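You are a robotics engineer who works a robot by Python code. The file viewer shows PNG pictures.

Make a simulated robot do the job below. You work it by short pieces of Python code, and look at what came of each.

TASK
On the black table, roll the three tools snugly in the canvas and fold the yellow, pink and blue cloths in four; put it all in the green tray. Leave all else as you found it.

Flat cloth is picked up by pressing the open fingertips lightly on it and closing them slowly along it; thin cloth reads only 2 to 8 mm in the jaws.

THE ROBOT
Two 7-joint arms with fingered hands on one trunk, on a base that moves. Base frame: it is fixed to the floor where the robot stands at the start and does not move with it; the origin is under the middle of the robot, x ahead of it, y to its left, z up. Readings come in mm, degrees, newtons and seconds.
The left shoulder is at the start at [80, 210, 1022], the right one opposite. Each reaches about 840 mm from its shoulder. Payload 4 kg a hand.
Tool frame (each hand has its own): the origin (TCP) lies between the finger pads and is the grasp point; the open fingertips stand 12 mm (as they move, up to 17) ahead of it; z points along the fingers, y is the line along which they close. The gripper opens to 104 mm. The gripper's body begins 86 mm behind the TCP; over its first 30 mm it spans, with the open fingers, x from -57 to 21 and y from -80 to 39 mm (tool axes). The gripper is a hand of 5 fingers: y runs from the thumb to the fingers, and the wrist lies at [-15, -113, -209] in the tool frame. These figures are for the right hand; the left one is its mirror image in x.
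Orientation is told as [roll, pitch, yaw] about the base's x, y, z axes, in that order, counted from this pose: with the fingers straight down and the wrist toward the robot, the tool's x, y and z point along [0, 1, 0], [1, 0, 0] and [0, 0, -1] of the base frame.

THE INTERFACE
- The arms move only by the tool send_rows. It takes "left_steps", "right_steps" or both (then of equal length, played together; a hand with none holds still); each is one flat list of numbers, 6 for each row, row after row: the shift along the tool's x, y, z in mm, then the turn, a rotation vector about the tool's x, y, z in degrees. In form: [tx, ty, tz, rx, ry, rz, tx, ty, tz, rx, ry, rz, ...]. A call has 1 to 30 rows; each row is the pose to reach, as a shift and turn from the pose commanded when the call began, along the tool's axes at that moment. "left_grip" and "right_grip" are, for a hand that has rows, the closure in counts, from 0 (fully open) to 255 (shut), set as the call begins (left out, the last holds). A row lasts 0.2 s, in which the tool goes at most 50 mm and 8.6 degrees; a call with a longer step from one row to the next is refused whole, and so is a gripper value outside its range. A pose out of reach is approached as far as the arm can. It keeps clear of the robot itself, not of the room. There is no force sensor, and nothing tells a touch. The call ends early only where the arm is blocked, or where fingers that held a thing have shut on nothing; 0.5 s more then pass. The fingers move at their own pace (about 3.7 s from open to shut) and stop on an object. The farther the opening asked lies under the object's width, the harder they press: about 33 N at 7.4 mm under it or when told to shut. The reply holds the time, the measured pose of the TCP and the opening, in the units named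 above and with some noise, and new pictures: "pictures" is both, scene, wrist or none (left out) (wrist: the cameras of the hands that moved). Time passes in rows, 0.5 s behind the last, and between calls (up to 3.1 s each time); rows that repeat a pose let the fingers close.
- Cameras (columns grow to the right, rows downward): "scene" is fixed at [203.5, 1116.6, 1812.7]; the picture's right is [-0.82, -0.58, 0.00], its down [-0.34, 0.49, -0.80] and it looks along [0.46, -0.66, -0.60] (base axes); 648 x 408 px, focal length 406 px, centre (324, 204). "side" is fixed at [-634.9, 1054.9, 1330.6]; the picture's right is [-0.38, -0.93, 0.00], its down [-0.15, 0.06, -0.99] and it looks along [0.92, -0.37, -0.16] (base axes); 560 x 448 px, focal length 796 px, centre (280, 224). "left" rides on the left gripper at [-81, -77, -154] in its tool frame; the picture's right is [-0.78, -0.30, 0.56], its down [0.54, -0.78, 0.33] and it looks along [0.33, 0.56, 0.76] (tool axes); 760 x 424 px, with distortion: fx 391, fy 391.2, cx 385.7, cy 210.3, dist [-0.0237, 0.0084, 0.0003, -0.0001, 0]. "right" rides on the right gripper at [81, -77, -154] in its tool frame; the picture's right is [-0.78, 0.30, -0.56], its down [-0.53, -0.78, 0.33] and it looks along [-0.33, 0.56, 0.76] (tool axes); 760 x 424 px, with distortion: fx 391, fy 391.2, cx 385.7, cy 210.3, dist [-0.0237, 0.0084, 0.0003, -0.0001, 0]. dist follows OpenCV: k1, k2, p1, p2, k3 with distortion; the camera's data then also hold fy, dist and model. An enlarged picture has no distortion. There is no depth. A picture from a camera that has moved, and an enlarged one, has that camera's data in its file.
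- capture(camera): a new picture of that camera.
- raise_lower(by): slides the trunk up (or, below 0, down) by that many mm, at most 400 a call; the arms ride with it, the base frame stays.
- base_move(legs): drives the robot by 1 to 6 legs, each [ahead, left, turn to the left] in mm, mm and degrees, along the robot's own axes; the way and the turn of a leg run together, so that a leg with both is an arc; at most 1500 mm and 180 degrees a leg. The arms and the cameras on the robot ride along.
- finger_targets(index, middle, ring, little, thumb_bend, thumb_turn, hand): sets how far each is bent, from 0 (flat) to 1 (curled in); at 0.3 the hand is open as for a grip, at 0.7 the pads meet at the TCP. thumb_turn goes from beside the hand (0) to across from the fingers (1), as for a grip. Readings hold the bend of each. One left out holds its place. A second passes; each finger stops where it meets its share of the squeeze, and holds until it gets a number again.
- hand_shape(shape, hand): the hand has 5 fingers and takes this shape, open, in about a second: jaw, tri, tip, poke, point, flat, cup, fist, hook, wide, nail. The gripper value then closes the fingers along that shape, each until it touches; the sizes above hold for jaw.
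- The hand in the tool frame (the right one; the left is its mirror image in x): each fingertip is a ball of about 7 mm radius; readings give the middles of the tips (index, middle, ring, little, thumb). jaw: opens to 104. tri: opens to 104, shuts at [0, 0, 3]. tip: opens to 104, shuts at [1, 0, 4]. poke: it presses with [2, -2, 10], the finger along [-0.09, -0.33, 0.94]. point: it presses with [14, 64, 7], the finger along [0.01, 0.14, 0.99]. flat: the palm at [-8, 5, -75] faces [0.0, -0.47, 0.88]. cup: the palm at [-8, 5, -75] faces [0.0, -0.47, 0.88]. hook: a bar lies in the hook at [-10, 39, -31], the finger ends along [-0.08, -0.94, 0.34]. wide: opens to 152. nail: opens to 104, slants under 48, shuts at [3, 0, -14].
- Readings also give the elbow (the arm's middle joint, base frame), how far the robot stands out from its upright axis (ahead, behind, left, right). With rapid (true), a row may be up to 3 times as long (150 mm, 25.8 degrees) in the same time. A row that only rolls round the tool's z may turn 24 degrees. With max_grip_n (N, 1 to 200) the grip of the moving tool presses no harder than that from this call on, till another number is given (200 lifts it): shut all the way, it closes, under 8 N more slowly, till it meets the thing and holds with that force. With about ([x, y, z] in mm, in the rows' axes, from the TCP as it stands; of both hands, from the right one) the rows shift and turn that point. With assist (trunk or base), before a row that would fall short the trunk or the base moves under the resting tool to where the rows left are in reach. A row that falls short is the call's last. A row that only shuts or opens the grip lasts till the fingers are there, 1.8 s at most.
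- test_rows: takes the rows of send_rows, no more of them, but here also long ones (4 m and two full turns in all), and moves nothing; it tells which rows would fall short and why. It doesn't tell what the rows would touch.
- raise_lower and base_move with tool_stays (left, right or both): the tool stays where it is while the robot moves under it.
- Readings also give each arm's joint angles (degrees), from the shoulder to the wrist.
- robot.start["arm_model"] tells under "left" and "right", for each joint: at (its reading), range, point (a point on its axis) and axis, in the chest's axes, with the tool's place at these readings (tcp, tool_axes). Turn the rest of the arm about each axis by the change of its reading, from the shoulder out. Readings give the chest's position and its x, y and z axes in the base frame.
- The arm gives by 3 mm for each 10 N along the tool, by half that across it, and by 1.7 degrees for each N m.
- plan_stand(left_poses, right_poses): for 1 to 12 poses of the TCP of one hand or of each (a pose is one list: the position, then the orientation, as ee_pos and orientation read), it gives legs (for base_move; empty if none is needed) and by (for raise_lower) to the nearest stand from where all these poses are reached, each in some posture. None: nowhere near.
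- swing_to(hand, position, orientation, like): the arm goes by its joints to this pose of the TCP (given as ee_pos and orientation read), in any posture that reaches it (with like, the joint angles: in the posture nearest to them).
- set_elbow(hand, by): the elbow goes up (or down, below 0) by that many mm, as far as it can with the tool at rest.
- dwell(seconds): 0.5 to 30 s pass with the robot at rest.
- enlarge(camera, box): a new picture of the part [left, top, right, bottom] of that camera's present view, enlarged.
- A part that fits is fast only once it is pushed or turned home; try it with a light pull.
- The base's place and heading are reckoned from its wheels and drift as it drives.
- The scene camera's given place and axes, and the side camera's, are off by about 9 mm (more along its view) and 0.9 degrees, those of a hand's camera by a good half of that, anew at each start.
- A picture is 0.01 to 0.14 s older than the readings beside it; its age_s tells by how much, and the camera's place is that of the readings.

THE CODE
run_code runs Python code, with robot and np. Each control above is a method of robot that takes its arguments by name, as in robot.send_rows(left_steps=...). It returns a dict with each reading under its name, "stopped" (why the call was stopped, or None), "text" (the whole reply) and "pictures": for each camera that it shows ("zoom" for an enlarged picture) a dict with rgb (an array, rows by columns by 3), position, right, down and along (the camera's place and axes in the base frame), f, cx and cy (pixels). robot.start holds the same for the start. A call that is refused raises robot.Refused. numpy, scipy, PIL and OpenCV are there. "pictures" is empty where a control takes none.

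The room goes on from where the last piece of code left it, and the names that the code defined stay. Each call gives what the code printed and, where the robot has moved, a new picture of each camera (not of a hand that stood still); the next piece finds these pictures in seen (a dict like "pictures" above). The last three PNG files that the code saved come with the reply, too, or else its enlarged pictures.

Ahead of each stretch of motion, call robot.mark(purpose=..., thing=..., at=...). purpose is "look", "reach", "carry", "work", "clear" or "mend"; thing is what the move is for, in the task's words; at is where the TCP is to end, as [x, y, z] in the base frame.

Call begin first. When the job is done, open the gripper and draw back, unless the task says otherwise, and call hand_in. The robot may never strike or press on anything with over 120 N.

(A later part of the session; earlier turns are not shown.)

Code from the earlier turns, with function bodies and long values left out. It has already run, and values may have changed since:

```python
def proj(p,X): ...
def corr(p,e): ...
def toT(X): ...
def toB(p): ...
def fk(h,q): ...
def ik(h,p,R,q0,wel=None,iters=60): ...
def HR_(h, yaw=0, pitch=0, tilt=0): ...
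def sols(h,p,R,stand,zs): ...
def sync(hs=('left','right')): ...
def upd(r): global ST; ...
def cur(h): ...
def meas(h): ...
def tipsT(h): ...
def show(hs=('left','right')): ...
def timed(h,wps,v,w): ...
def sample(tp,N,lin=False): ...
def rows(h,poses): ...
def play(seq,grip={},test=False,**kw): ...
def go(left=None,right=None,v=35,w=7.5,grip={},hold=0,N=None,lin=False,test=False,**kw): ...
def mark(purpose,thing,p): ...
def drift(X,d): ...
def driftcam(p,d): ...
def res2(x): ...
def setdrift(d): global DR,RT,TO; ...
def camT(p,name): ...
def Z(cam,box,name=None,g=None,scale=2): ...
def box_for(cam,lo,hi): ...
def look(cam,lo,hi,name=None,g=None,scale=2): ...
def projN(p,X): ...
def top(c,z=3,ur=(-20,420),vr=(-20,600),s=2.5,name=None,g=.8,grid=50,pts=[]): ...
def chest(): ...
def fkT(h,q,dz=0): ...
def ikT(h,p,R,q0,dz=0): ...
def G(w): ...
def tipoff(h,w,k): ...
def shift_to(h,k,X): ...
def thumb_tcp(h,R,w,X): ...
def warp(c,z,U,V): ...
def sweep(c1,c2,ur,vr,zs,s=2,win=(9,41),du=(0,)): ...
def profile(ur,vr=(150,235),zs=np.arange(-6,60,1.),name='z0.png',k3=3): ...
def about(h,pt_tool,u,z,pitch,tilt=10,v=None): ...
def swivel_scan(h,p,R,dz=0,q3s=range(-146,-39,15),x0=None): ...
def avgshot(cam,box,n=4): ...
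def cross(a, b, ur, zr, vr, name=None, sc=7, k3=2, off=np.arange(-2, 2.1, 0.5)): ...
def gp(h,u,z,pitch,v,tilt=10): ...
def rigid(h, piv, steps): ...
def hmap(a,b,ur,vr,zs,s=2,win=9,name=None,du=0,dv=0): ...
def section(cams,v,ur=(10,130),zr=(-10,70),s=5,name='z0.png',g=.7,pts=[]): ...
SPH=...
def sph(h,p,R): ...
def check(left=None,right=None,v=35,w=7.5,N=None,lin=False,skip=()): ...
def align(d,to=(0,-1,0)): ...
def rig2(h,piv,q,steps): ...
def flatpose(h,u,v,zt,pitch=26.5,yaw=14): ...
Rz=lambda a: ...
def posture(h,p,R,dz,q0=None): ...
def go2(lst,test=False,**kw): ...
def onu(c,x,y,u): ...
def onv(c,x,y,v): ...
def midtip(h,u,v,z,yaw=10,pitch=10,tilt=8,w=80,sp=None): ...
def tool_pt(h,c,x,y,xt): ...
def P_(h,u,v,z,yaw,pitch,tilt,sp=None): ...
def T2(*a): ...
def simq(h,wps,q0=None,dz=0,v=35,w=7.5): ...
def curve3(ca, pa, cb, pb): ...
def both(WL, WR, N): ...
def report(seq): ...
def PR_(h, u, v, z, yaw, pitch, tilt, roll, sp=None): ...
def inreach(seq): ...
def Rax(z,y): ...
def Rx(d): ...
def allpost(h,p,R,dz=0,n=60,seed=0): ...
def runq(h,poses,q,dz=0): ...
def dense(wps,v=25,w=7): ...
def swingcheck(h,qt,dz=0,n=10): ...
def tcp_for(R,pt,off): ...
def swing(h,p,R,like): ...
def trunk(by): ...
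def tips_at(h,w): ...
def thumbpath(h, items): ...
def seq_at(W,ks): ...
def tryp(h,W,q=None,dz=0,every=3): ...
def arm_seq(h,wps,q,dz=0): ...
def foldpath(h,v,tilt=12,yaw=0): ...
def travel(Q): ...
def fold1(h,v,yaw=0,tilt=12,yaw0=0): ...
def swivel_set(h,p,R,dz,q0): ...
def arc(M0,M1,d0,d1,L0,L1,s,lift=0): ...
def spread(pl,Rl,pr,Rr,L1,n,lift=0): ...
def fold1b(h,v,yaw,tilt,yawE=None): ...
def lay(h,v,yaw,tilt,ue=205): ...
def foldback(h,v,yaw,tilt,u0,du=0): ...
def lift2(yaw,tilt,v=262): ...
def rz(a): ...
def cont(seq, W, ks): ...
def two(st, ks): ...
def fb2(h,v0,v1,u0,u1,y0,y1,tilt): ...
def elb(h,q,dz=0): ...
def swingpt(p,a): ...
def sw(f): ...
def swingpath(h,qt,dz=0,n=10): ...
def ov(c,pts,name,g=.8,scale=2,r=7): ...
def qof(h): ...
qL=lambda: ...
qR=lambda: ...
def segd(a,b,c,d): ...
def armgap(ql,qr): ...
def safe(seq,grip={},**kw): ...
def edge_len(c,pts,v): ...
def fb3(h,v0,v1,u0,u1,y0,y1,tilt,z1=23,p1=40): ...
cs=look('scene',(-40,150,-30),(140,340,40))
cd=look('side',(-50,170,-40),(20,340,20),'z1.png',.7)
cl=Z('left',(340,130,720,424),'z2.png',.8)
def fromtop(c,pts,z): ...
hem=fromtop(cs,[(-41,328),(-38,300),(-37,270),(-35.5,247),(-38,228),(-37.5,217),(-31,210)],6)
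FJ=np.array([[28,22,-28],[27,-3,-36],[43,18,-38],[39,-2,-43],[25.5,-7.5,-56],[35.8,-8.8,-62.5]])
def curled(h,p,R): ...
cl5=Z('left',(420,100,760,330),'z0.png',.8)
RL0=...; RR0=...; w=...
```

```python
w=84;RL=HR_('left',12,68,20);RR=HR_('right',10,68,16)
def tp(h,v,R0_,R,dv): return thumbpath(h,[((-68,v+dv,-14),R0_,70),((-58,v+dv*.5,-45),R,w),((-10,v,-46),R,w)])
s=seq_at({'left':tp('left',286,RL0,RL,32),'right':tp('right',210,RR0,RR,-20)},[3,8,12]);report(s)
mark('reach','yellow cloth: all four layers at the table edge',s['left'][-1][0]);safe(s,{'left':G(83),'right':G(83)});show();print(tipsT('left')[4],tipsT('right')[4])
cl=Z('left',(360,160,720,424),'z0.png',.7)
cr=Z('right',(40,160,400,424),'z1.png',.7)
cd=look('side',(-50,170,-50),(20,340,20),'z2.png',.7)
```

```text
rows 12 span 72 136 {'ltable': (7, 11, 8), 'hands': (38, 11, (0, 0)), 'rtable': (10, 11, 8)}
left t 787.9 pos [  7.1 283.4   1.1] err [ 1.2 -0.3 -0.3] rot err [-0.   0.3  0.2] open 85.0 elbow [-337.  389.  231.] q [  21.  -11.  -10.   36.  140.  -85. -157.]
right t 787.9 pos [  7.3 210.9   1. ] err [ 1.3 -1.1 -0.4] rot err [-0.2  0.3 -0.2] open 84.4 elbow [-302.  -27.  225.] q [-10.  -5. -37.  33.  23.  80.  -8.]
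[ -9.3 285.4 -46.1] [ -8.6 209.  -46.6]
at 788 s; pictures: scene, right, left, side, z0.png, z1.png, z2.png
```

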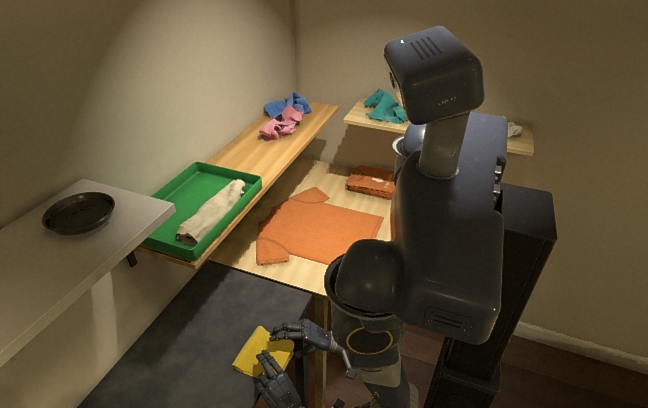

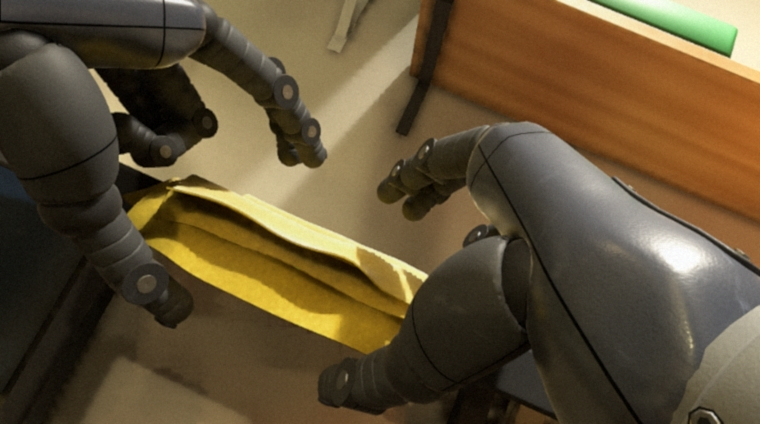

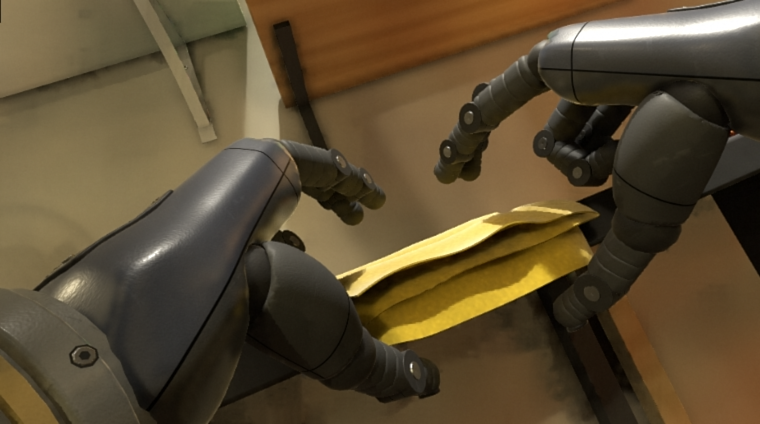

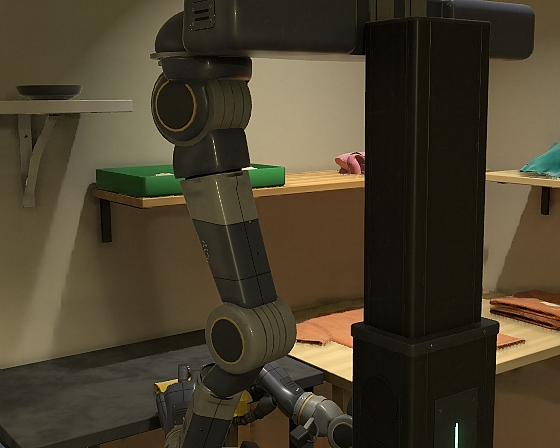

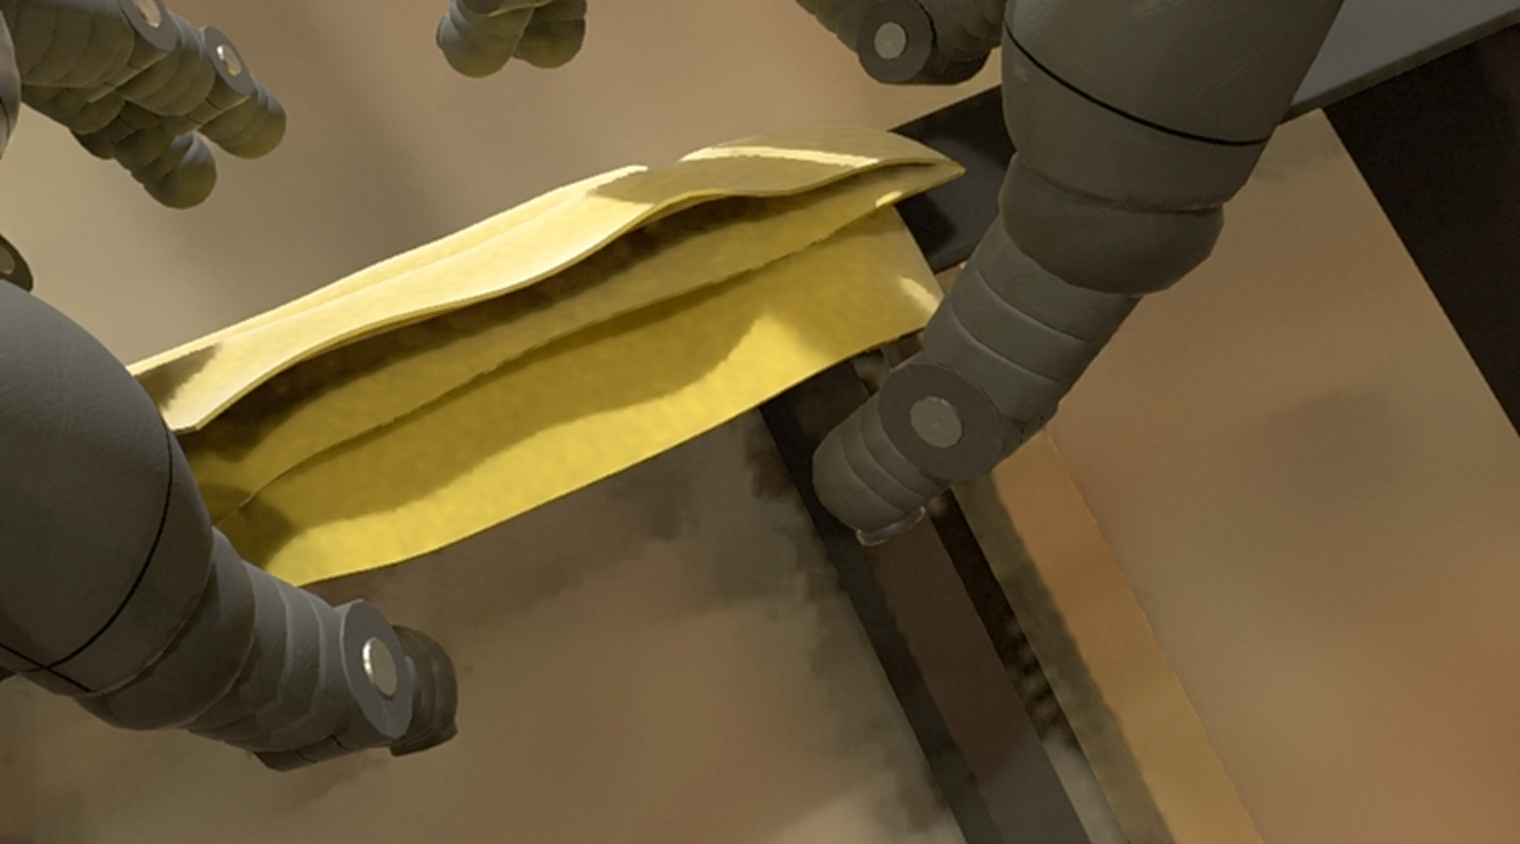

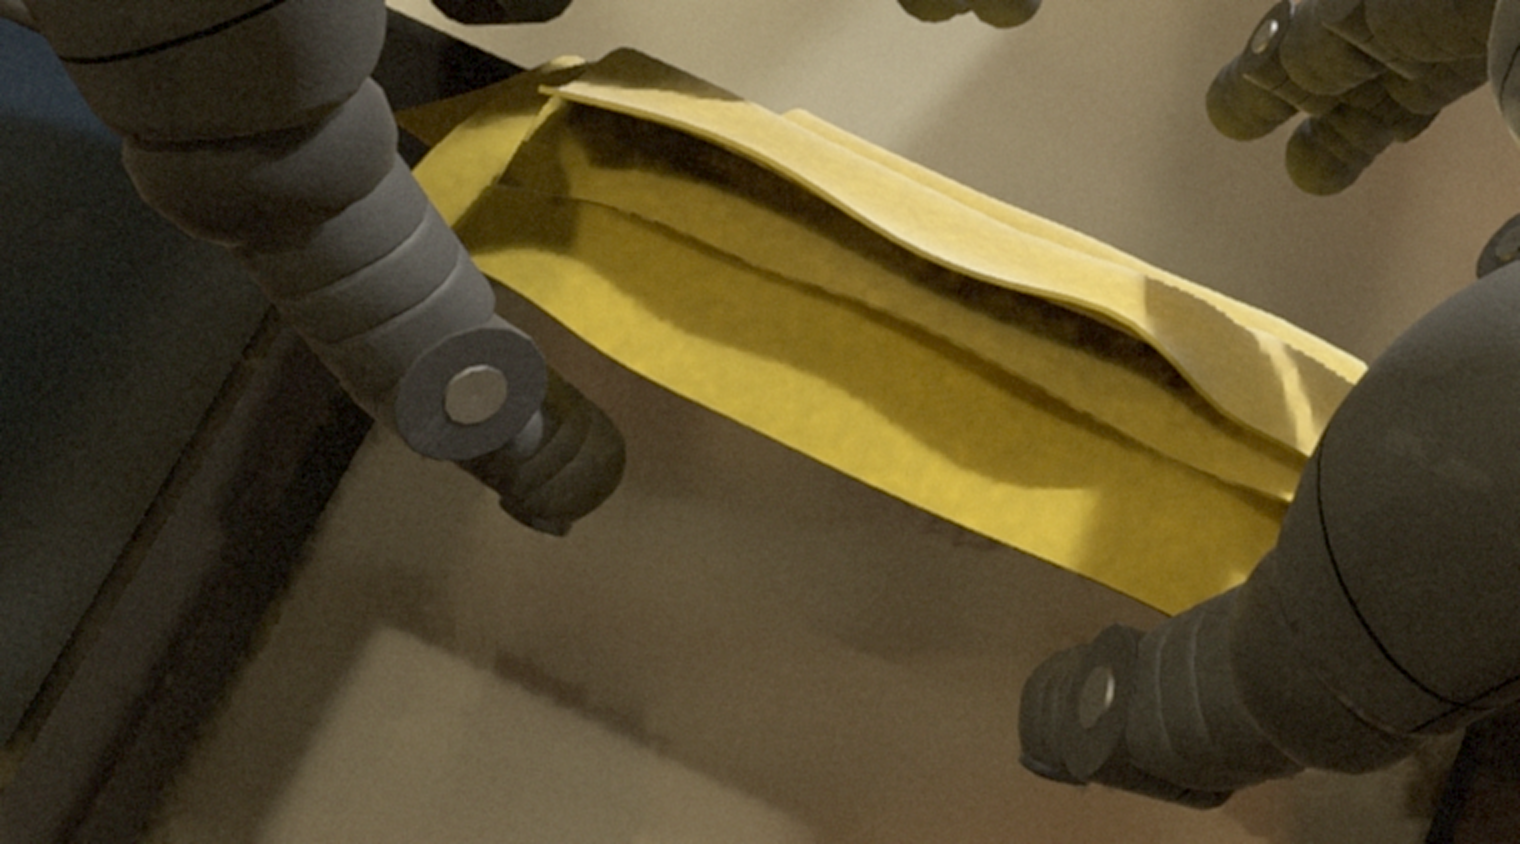

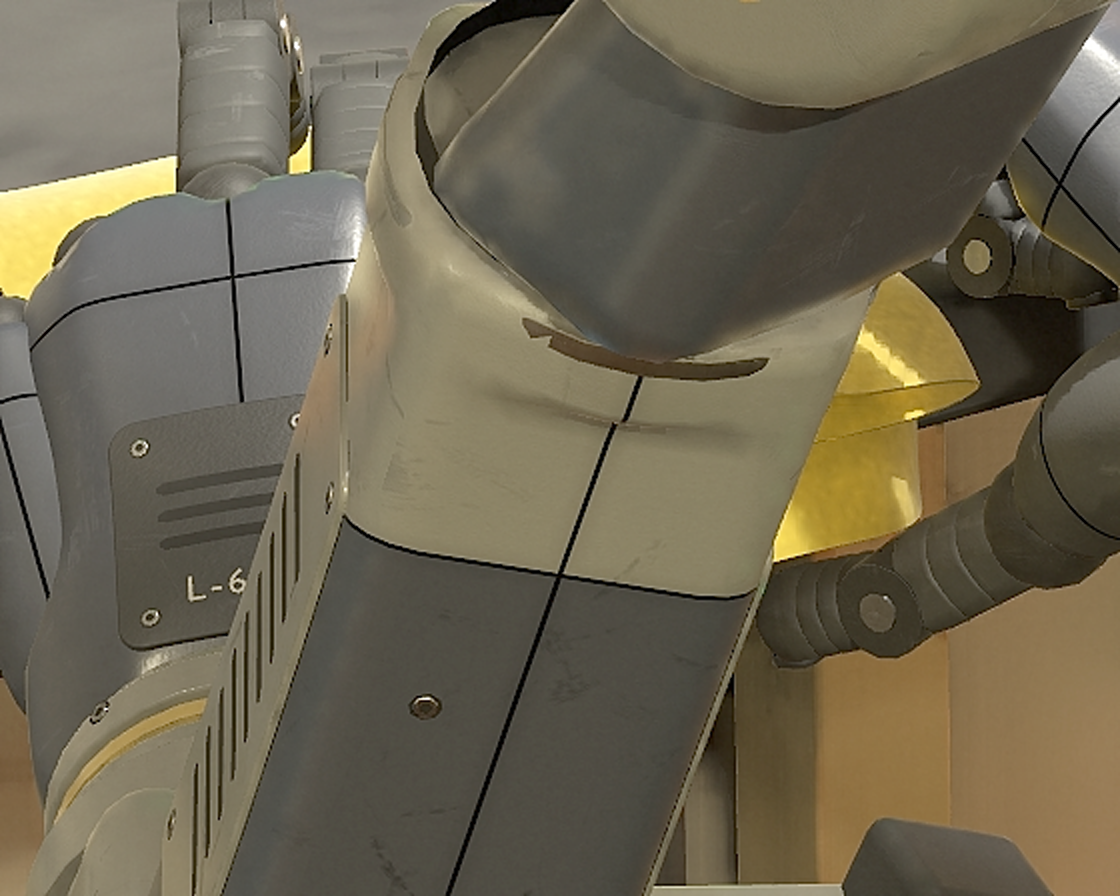

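```python
W={'left':thumbpath('left',[((-11,286,-44),RL,85),((-17.5,286,-38.5),RL,85),((-20.5,286,-31),RL,85),((-21,286,-23),RL,85)]),
   'right':thumbpath('right',[((-11.5,211,-44),RR,85),((-18.5,211,-38.5),RR,85),((-23,211,-31.5),RR,85),((-24.5,211,-23.5),RR,85)])}
s=seq_at(W,[1,3,5,7]);safe(s);print(tipsT('left')[4],tipsT('right')[4])
cl=Z('left',(360,160,720,424),'z0.png',.7)
cr=Z('right',(40,160,400,424),'z1.png',.7)
cs=look('scene',(-50,170,-30),(40,340,20),'z2.png',.7)
```

```text
[-20.7 285.  -22.2] [-23.4 209.5 -23.7]
at 790 s; pictures: scene, right, left, side, z0.png, z1.png, z2.png
```

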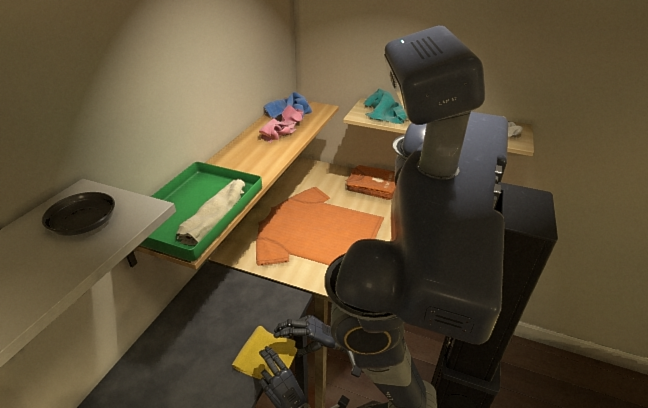

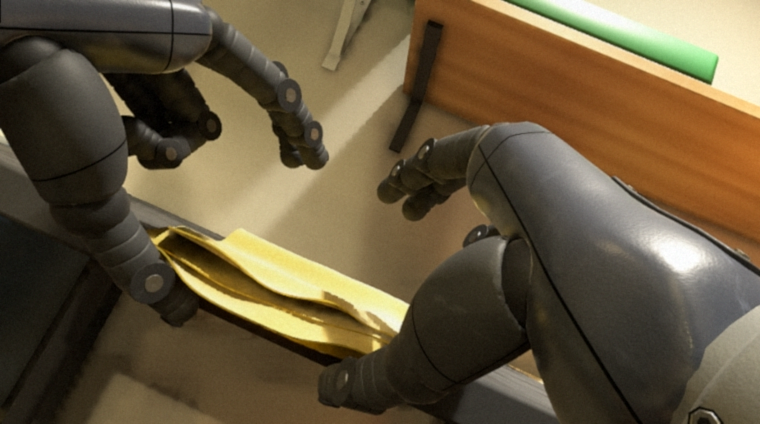

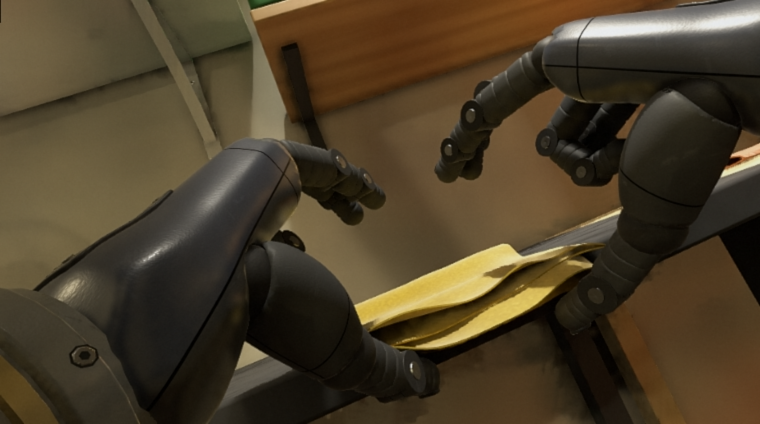

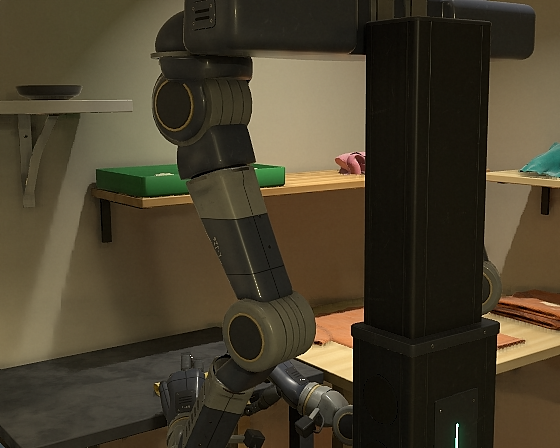

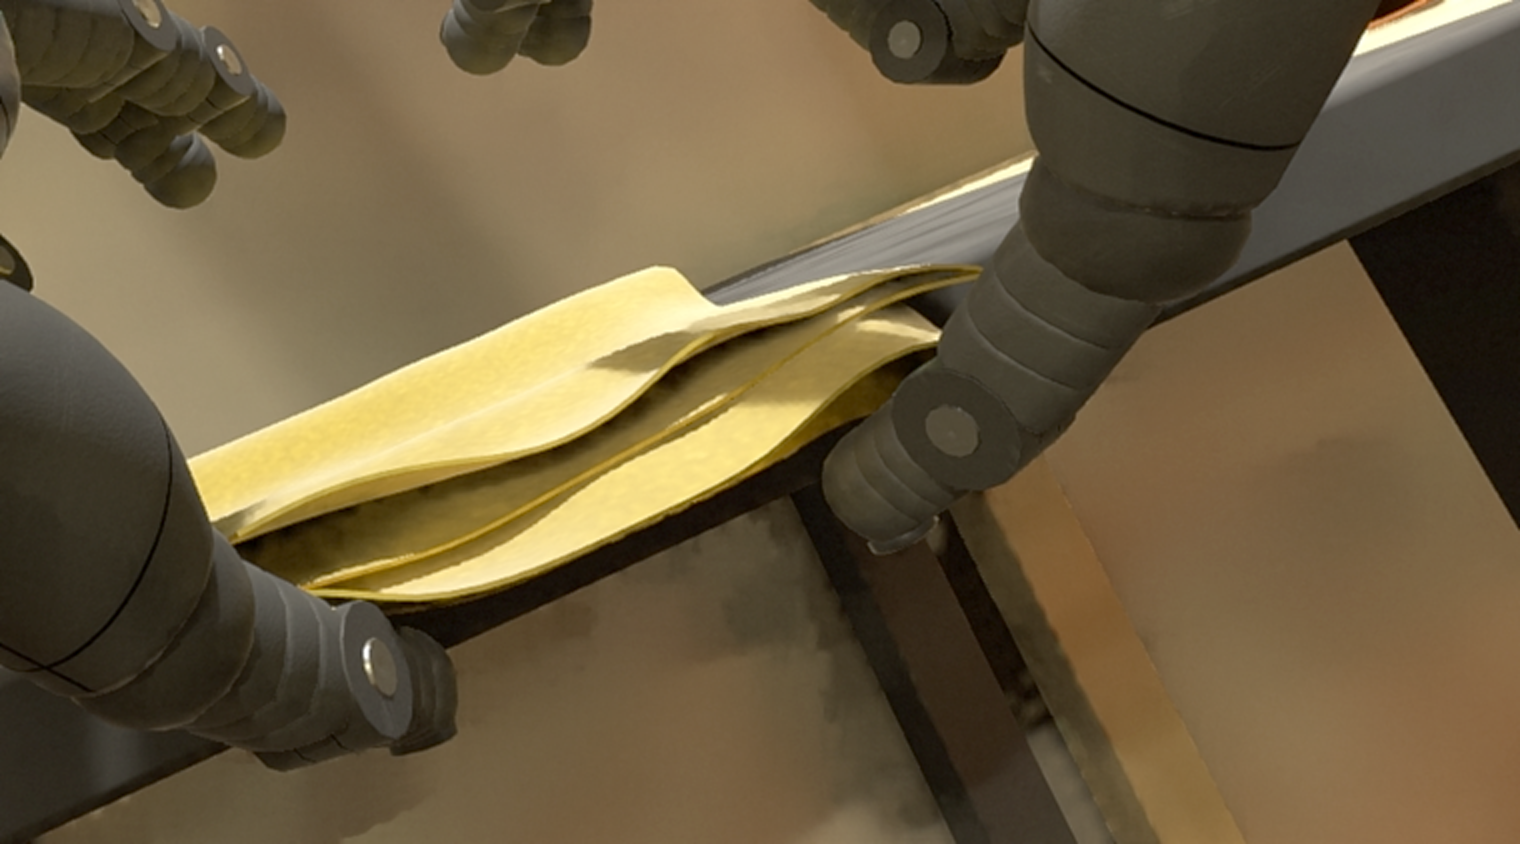

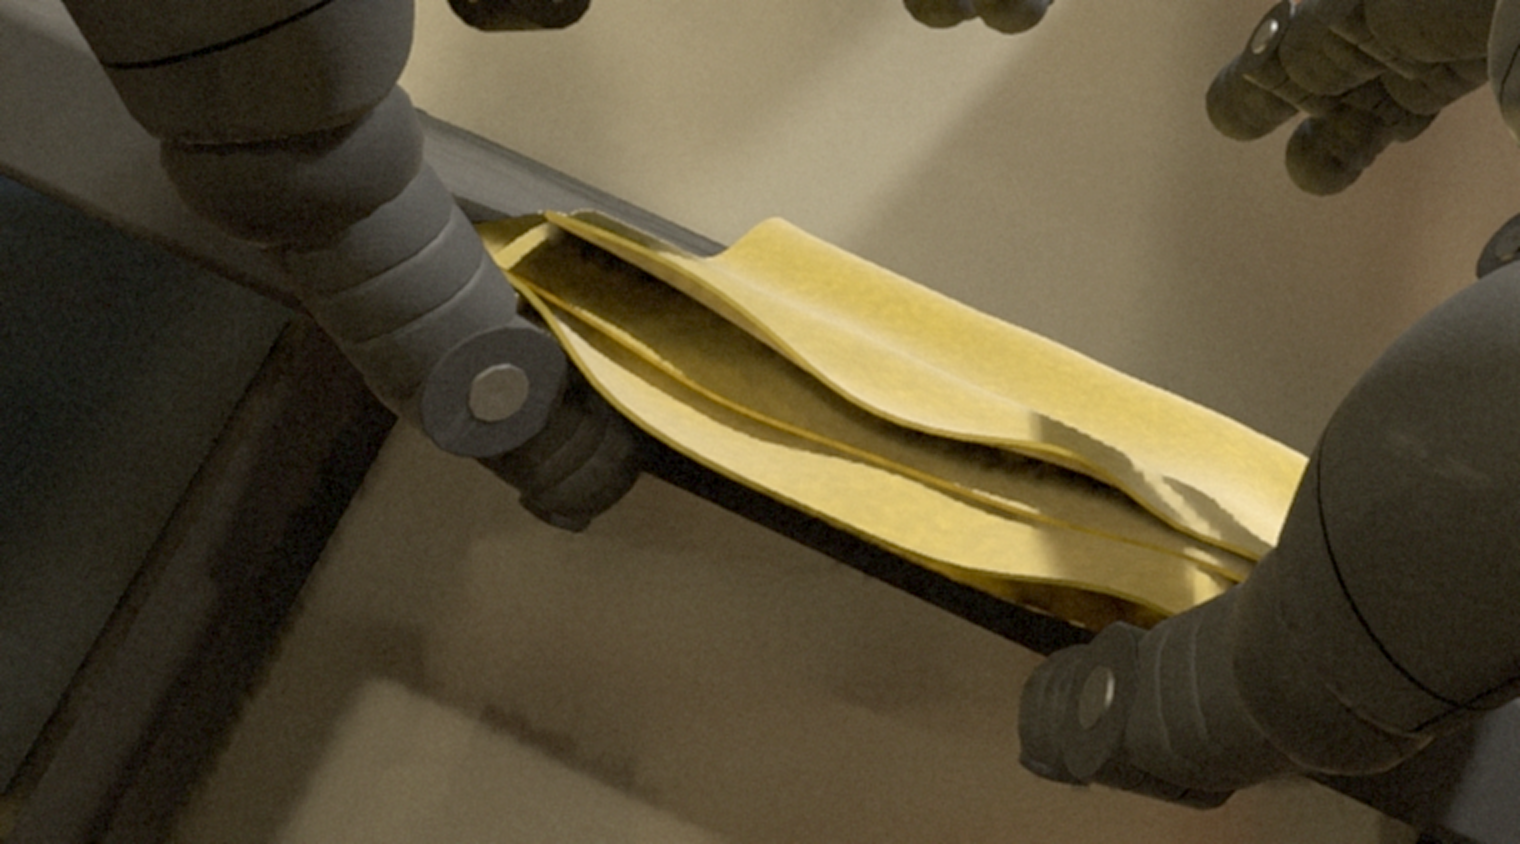

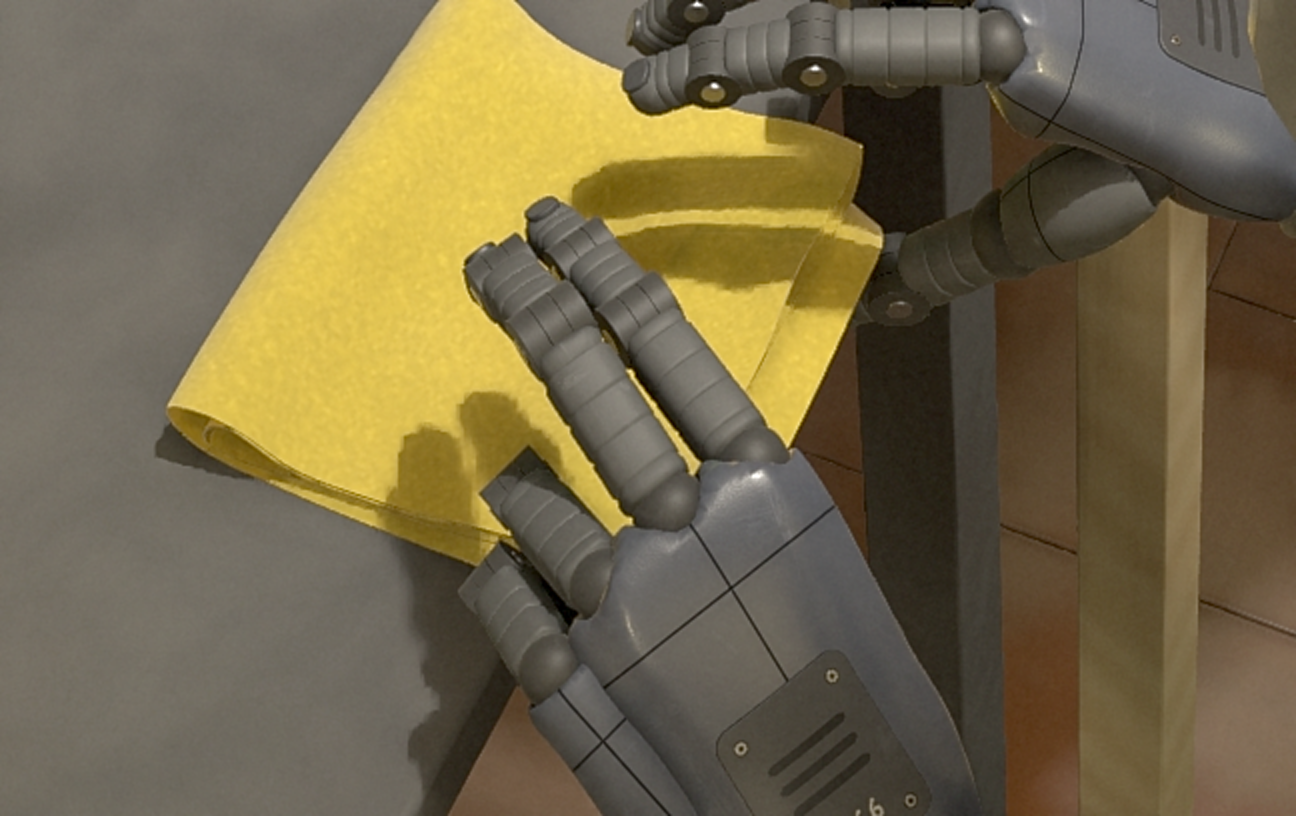

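```python
W={'left':thumbpath('left',[((-20.5,286,-14),RL,68),((-17,286,-7),RL,52),((-14,286,-3),RL,44)]),
   'right':thumbpath('right',[((-23,211,-14),RR,68),((-18.5,211,-7),RR,52),((-15,211,-3),RR,44)])}
s=seq_at(W,[3,6,8]);safe(s,{'left':G(44),'right':G(44)});show();print(tipsT('left')[4],tipsT('right')[4])
cl=Z('left',(360,160,720,424),'z0.png',.7)
cr=Z('right',(40,160,400,424),'z1.png',.7)
cs=look('scene',(-50,170,-30),(40,340,20),'z2.png',.7)
```

```text
left t 791.9 pos [ -4.3 285.1  25.5] err [ 1.1 -0.1 -0.4] rot err [-0.   0.3  0.2] open 42.8 elbow [-369.  381.  242.] q [  18.  -17.   -5.   47.  139.  -82. -153.]
right t 791.9 pos [ -5.7 209.9  26. ] err [ 0.7 -1.8  0.1] rot err [ 0.  -0.1 -0.1] open 44.0 elbow [-340.  -33.  233.] q [-12. -12. -28.  44.  14.  75.  -8.]
[-13.1 285.6  -3.5] [-14.2 209.4  -4. ]
at 792 s; pictures: scene, right, left, side, z0.png, z1.png, z2.png
```

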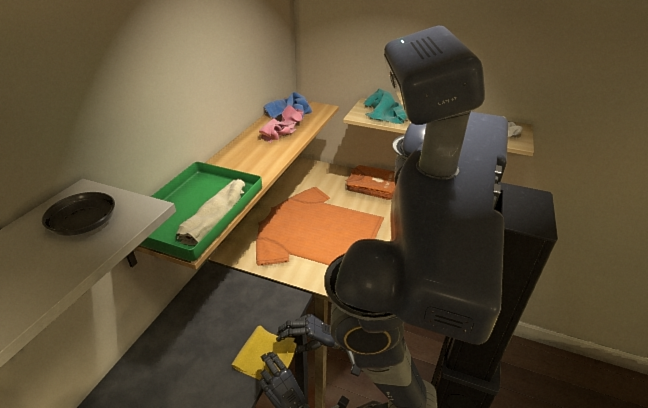

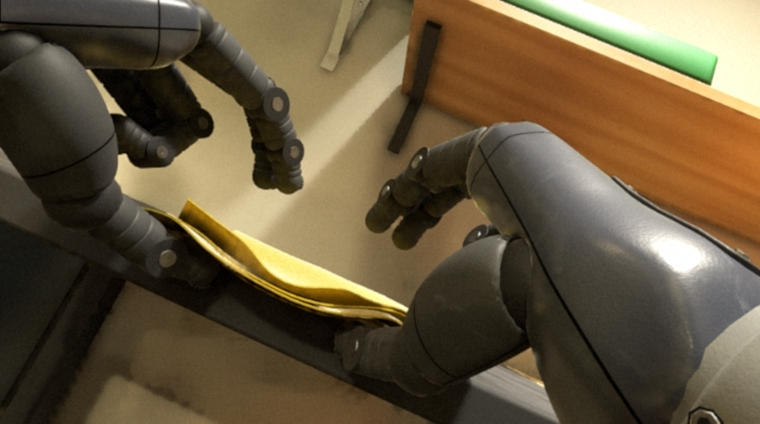

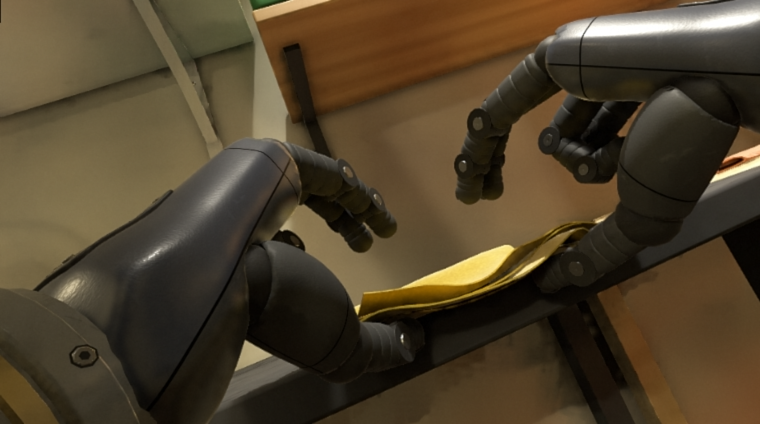

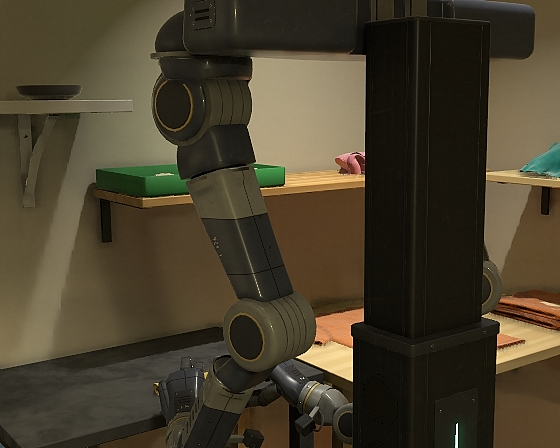

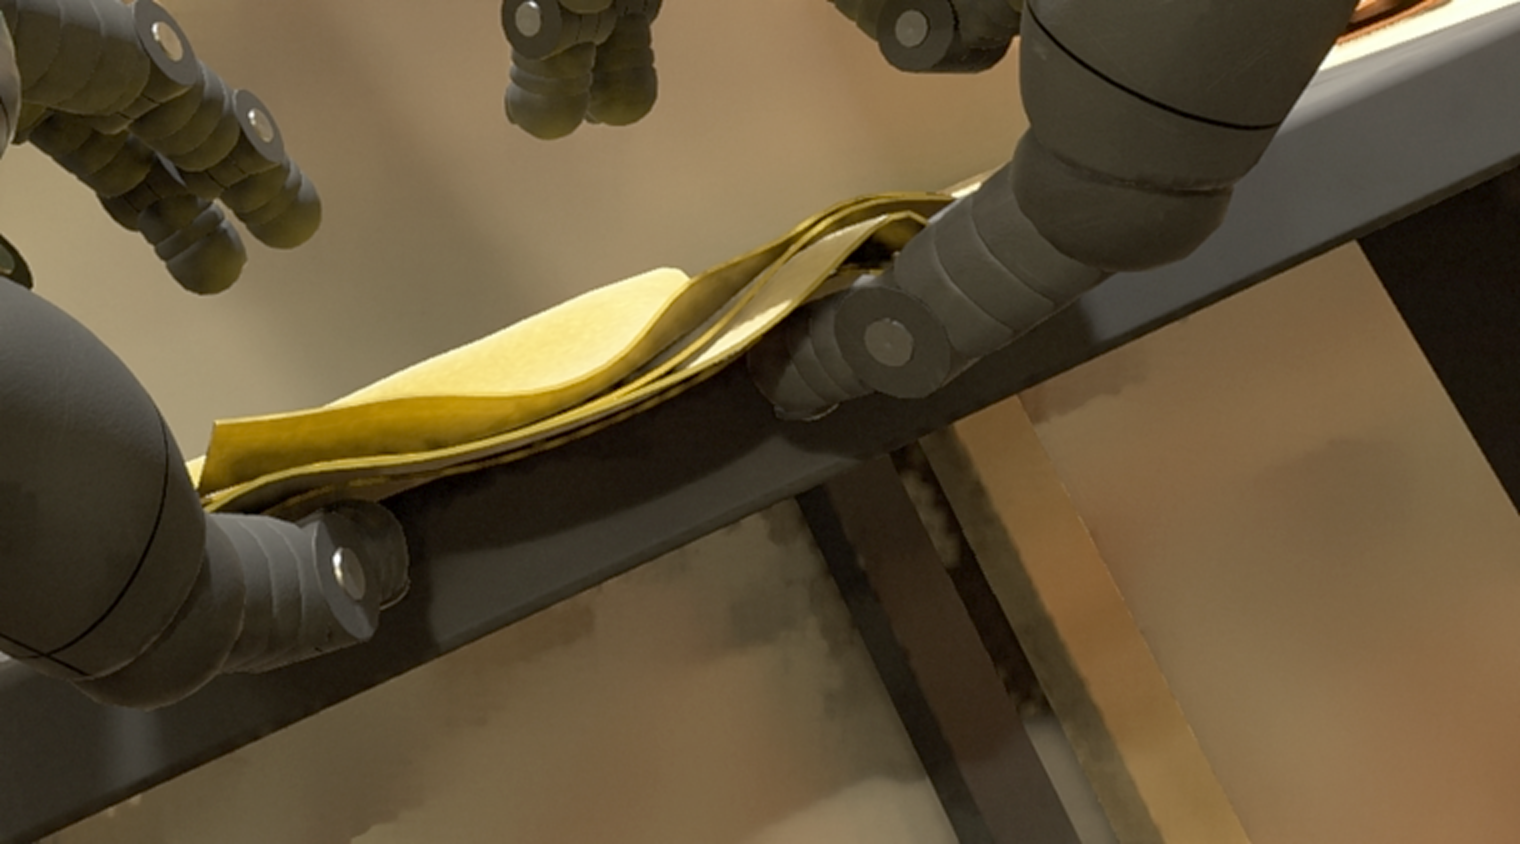

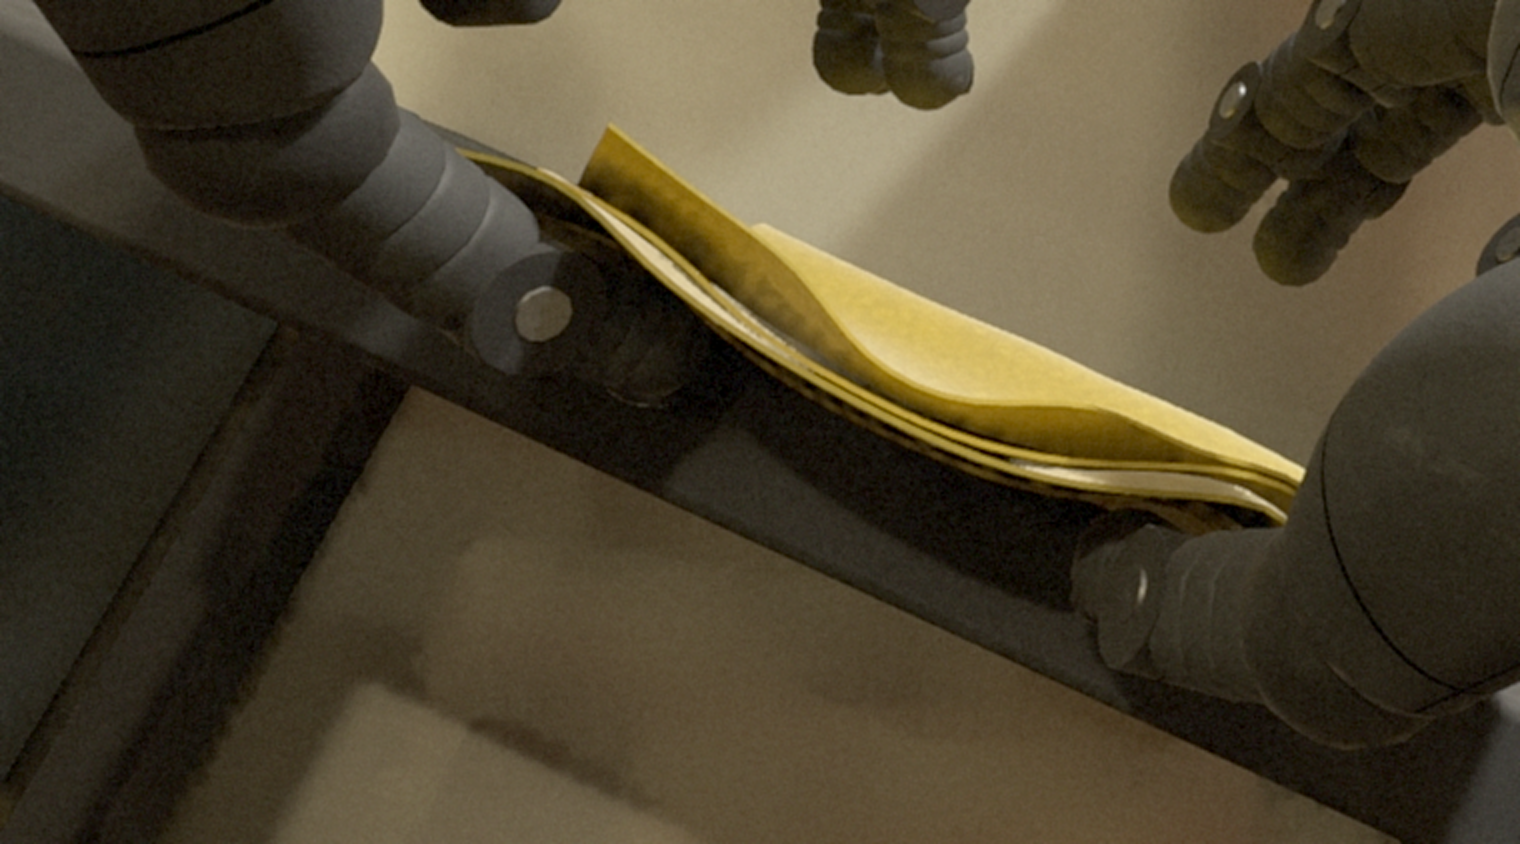

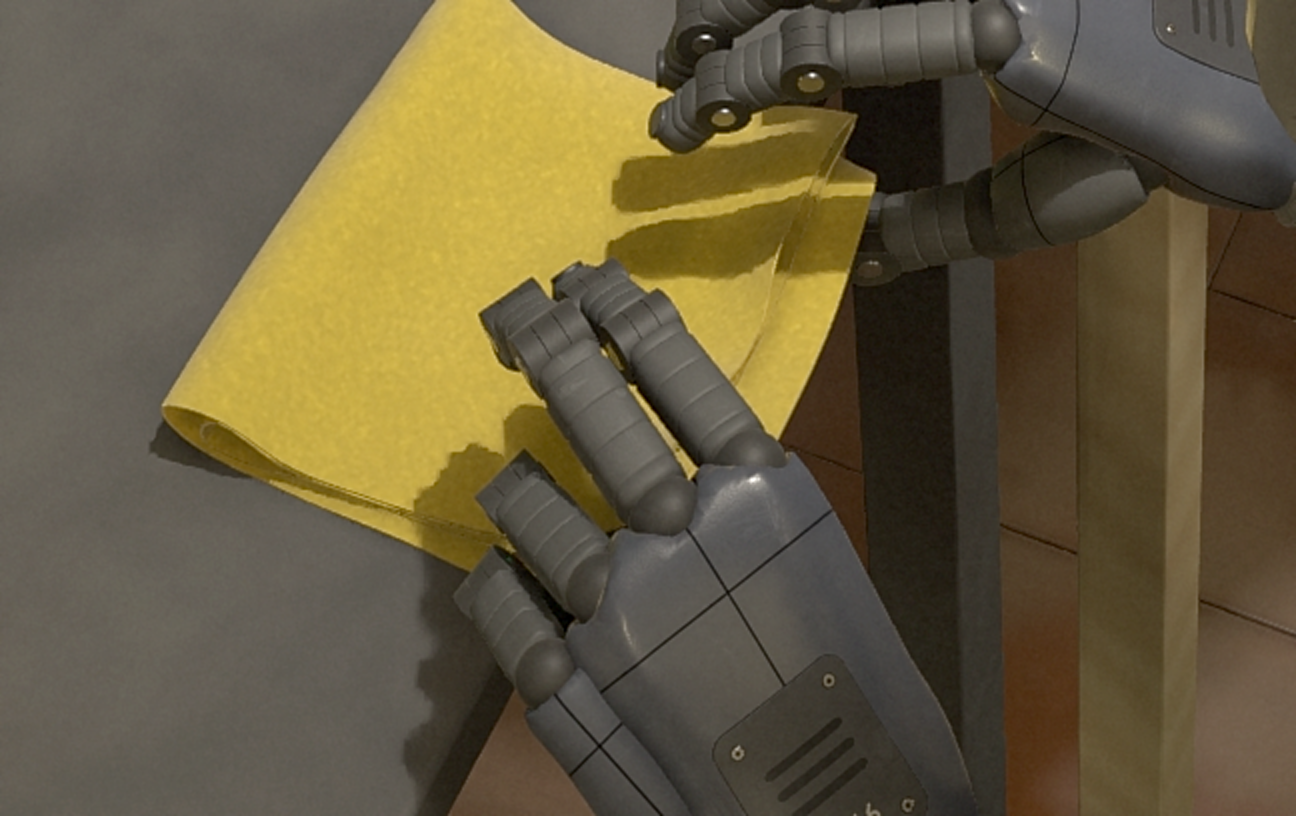

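```python
W={'left':thumbpath('left',[((-13,286,0),RL,28),((-12,286,2),RL,12),((-11.5,286,4),RL,0)]),
   'right':thumbpath('right',[((-14,211,0),RR,28),((-13,211,2),RR,12),((-12.5,211,4),RR,0)])}
s=seq_at(W,[3,6,8])
for h in s: s[h]+=[s[h][-1]]
safe(s,{'left':255,'right':255},max_grip_n=20);show();print(tipsT('left')[[0,1,4]].round(),tipsT('right')[[0,1,4]].round())
cl=Z('left',(340,160,660,400),'z0.png',.7)
cr=Z('right',(100,160,420,400),'z1.png',.7)
cs=look('scene',(-50,170,-30),(100,340,20),'z2.png',.7)
```

```text
left t 794.3 pos [-10.3 286.6  12.8] err [ 0.6 -0.3  0.3] rot err [-0.   0.3  0.2] open 0.0 elbow [-360.  384.  238.] q [  18.  -15.   -5.   42.  139.  -85. -155.]
right t 794.3 pos [-11.6 208.2  12.2] err [ 0.5 -2.  -0.3] rot err [ 0.  -0.1 -0.2] open 0.0 elbow [-329.  -31.  230.] q [-11. -10. -32.  38.  17.  79.  -8.]
[[ -9. 278.  16.]
 [ -1. 289.  15.]
 [-10. 287.   3.]] [[-11. 219.  14.]
 [ -2. 202.  14.]
 [-12. 208.   0.]]
at 795 s; pictures: scene, right, left, side, z0.png, z1.png, z2.png
```

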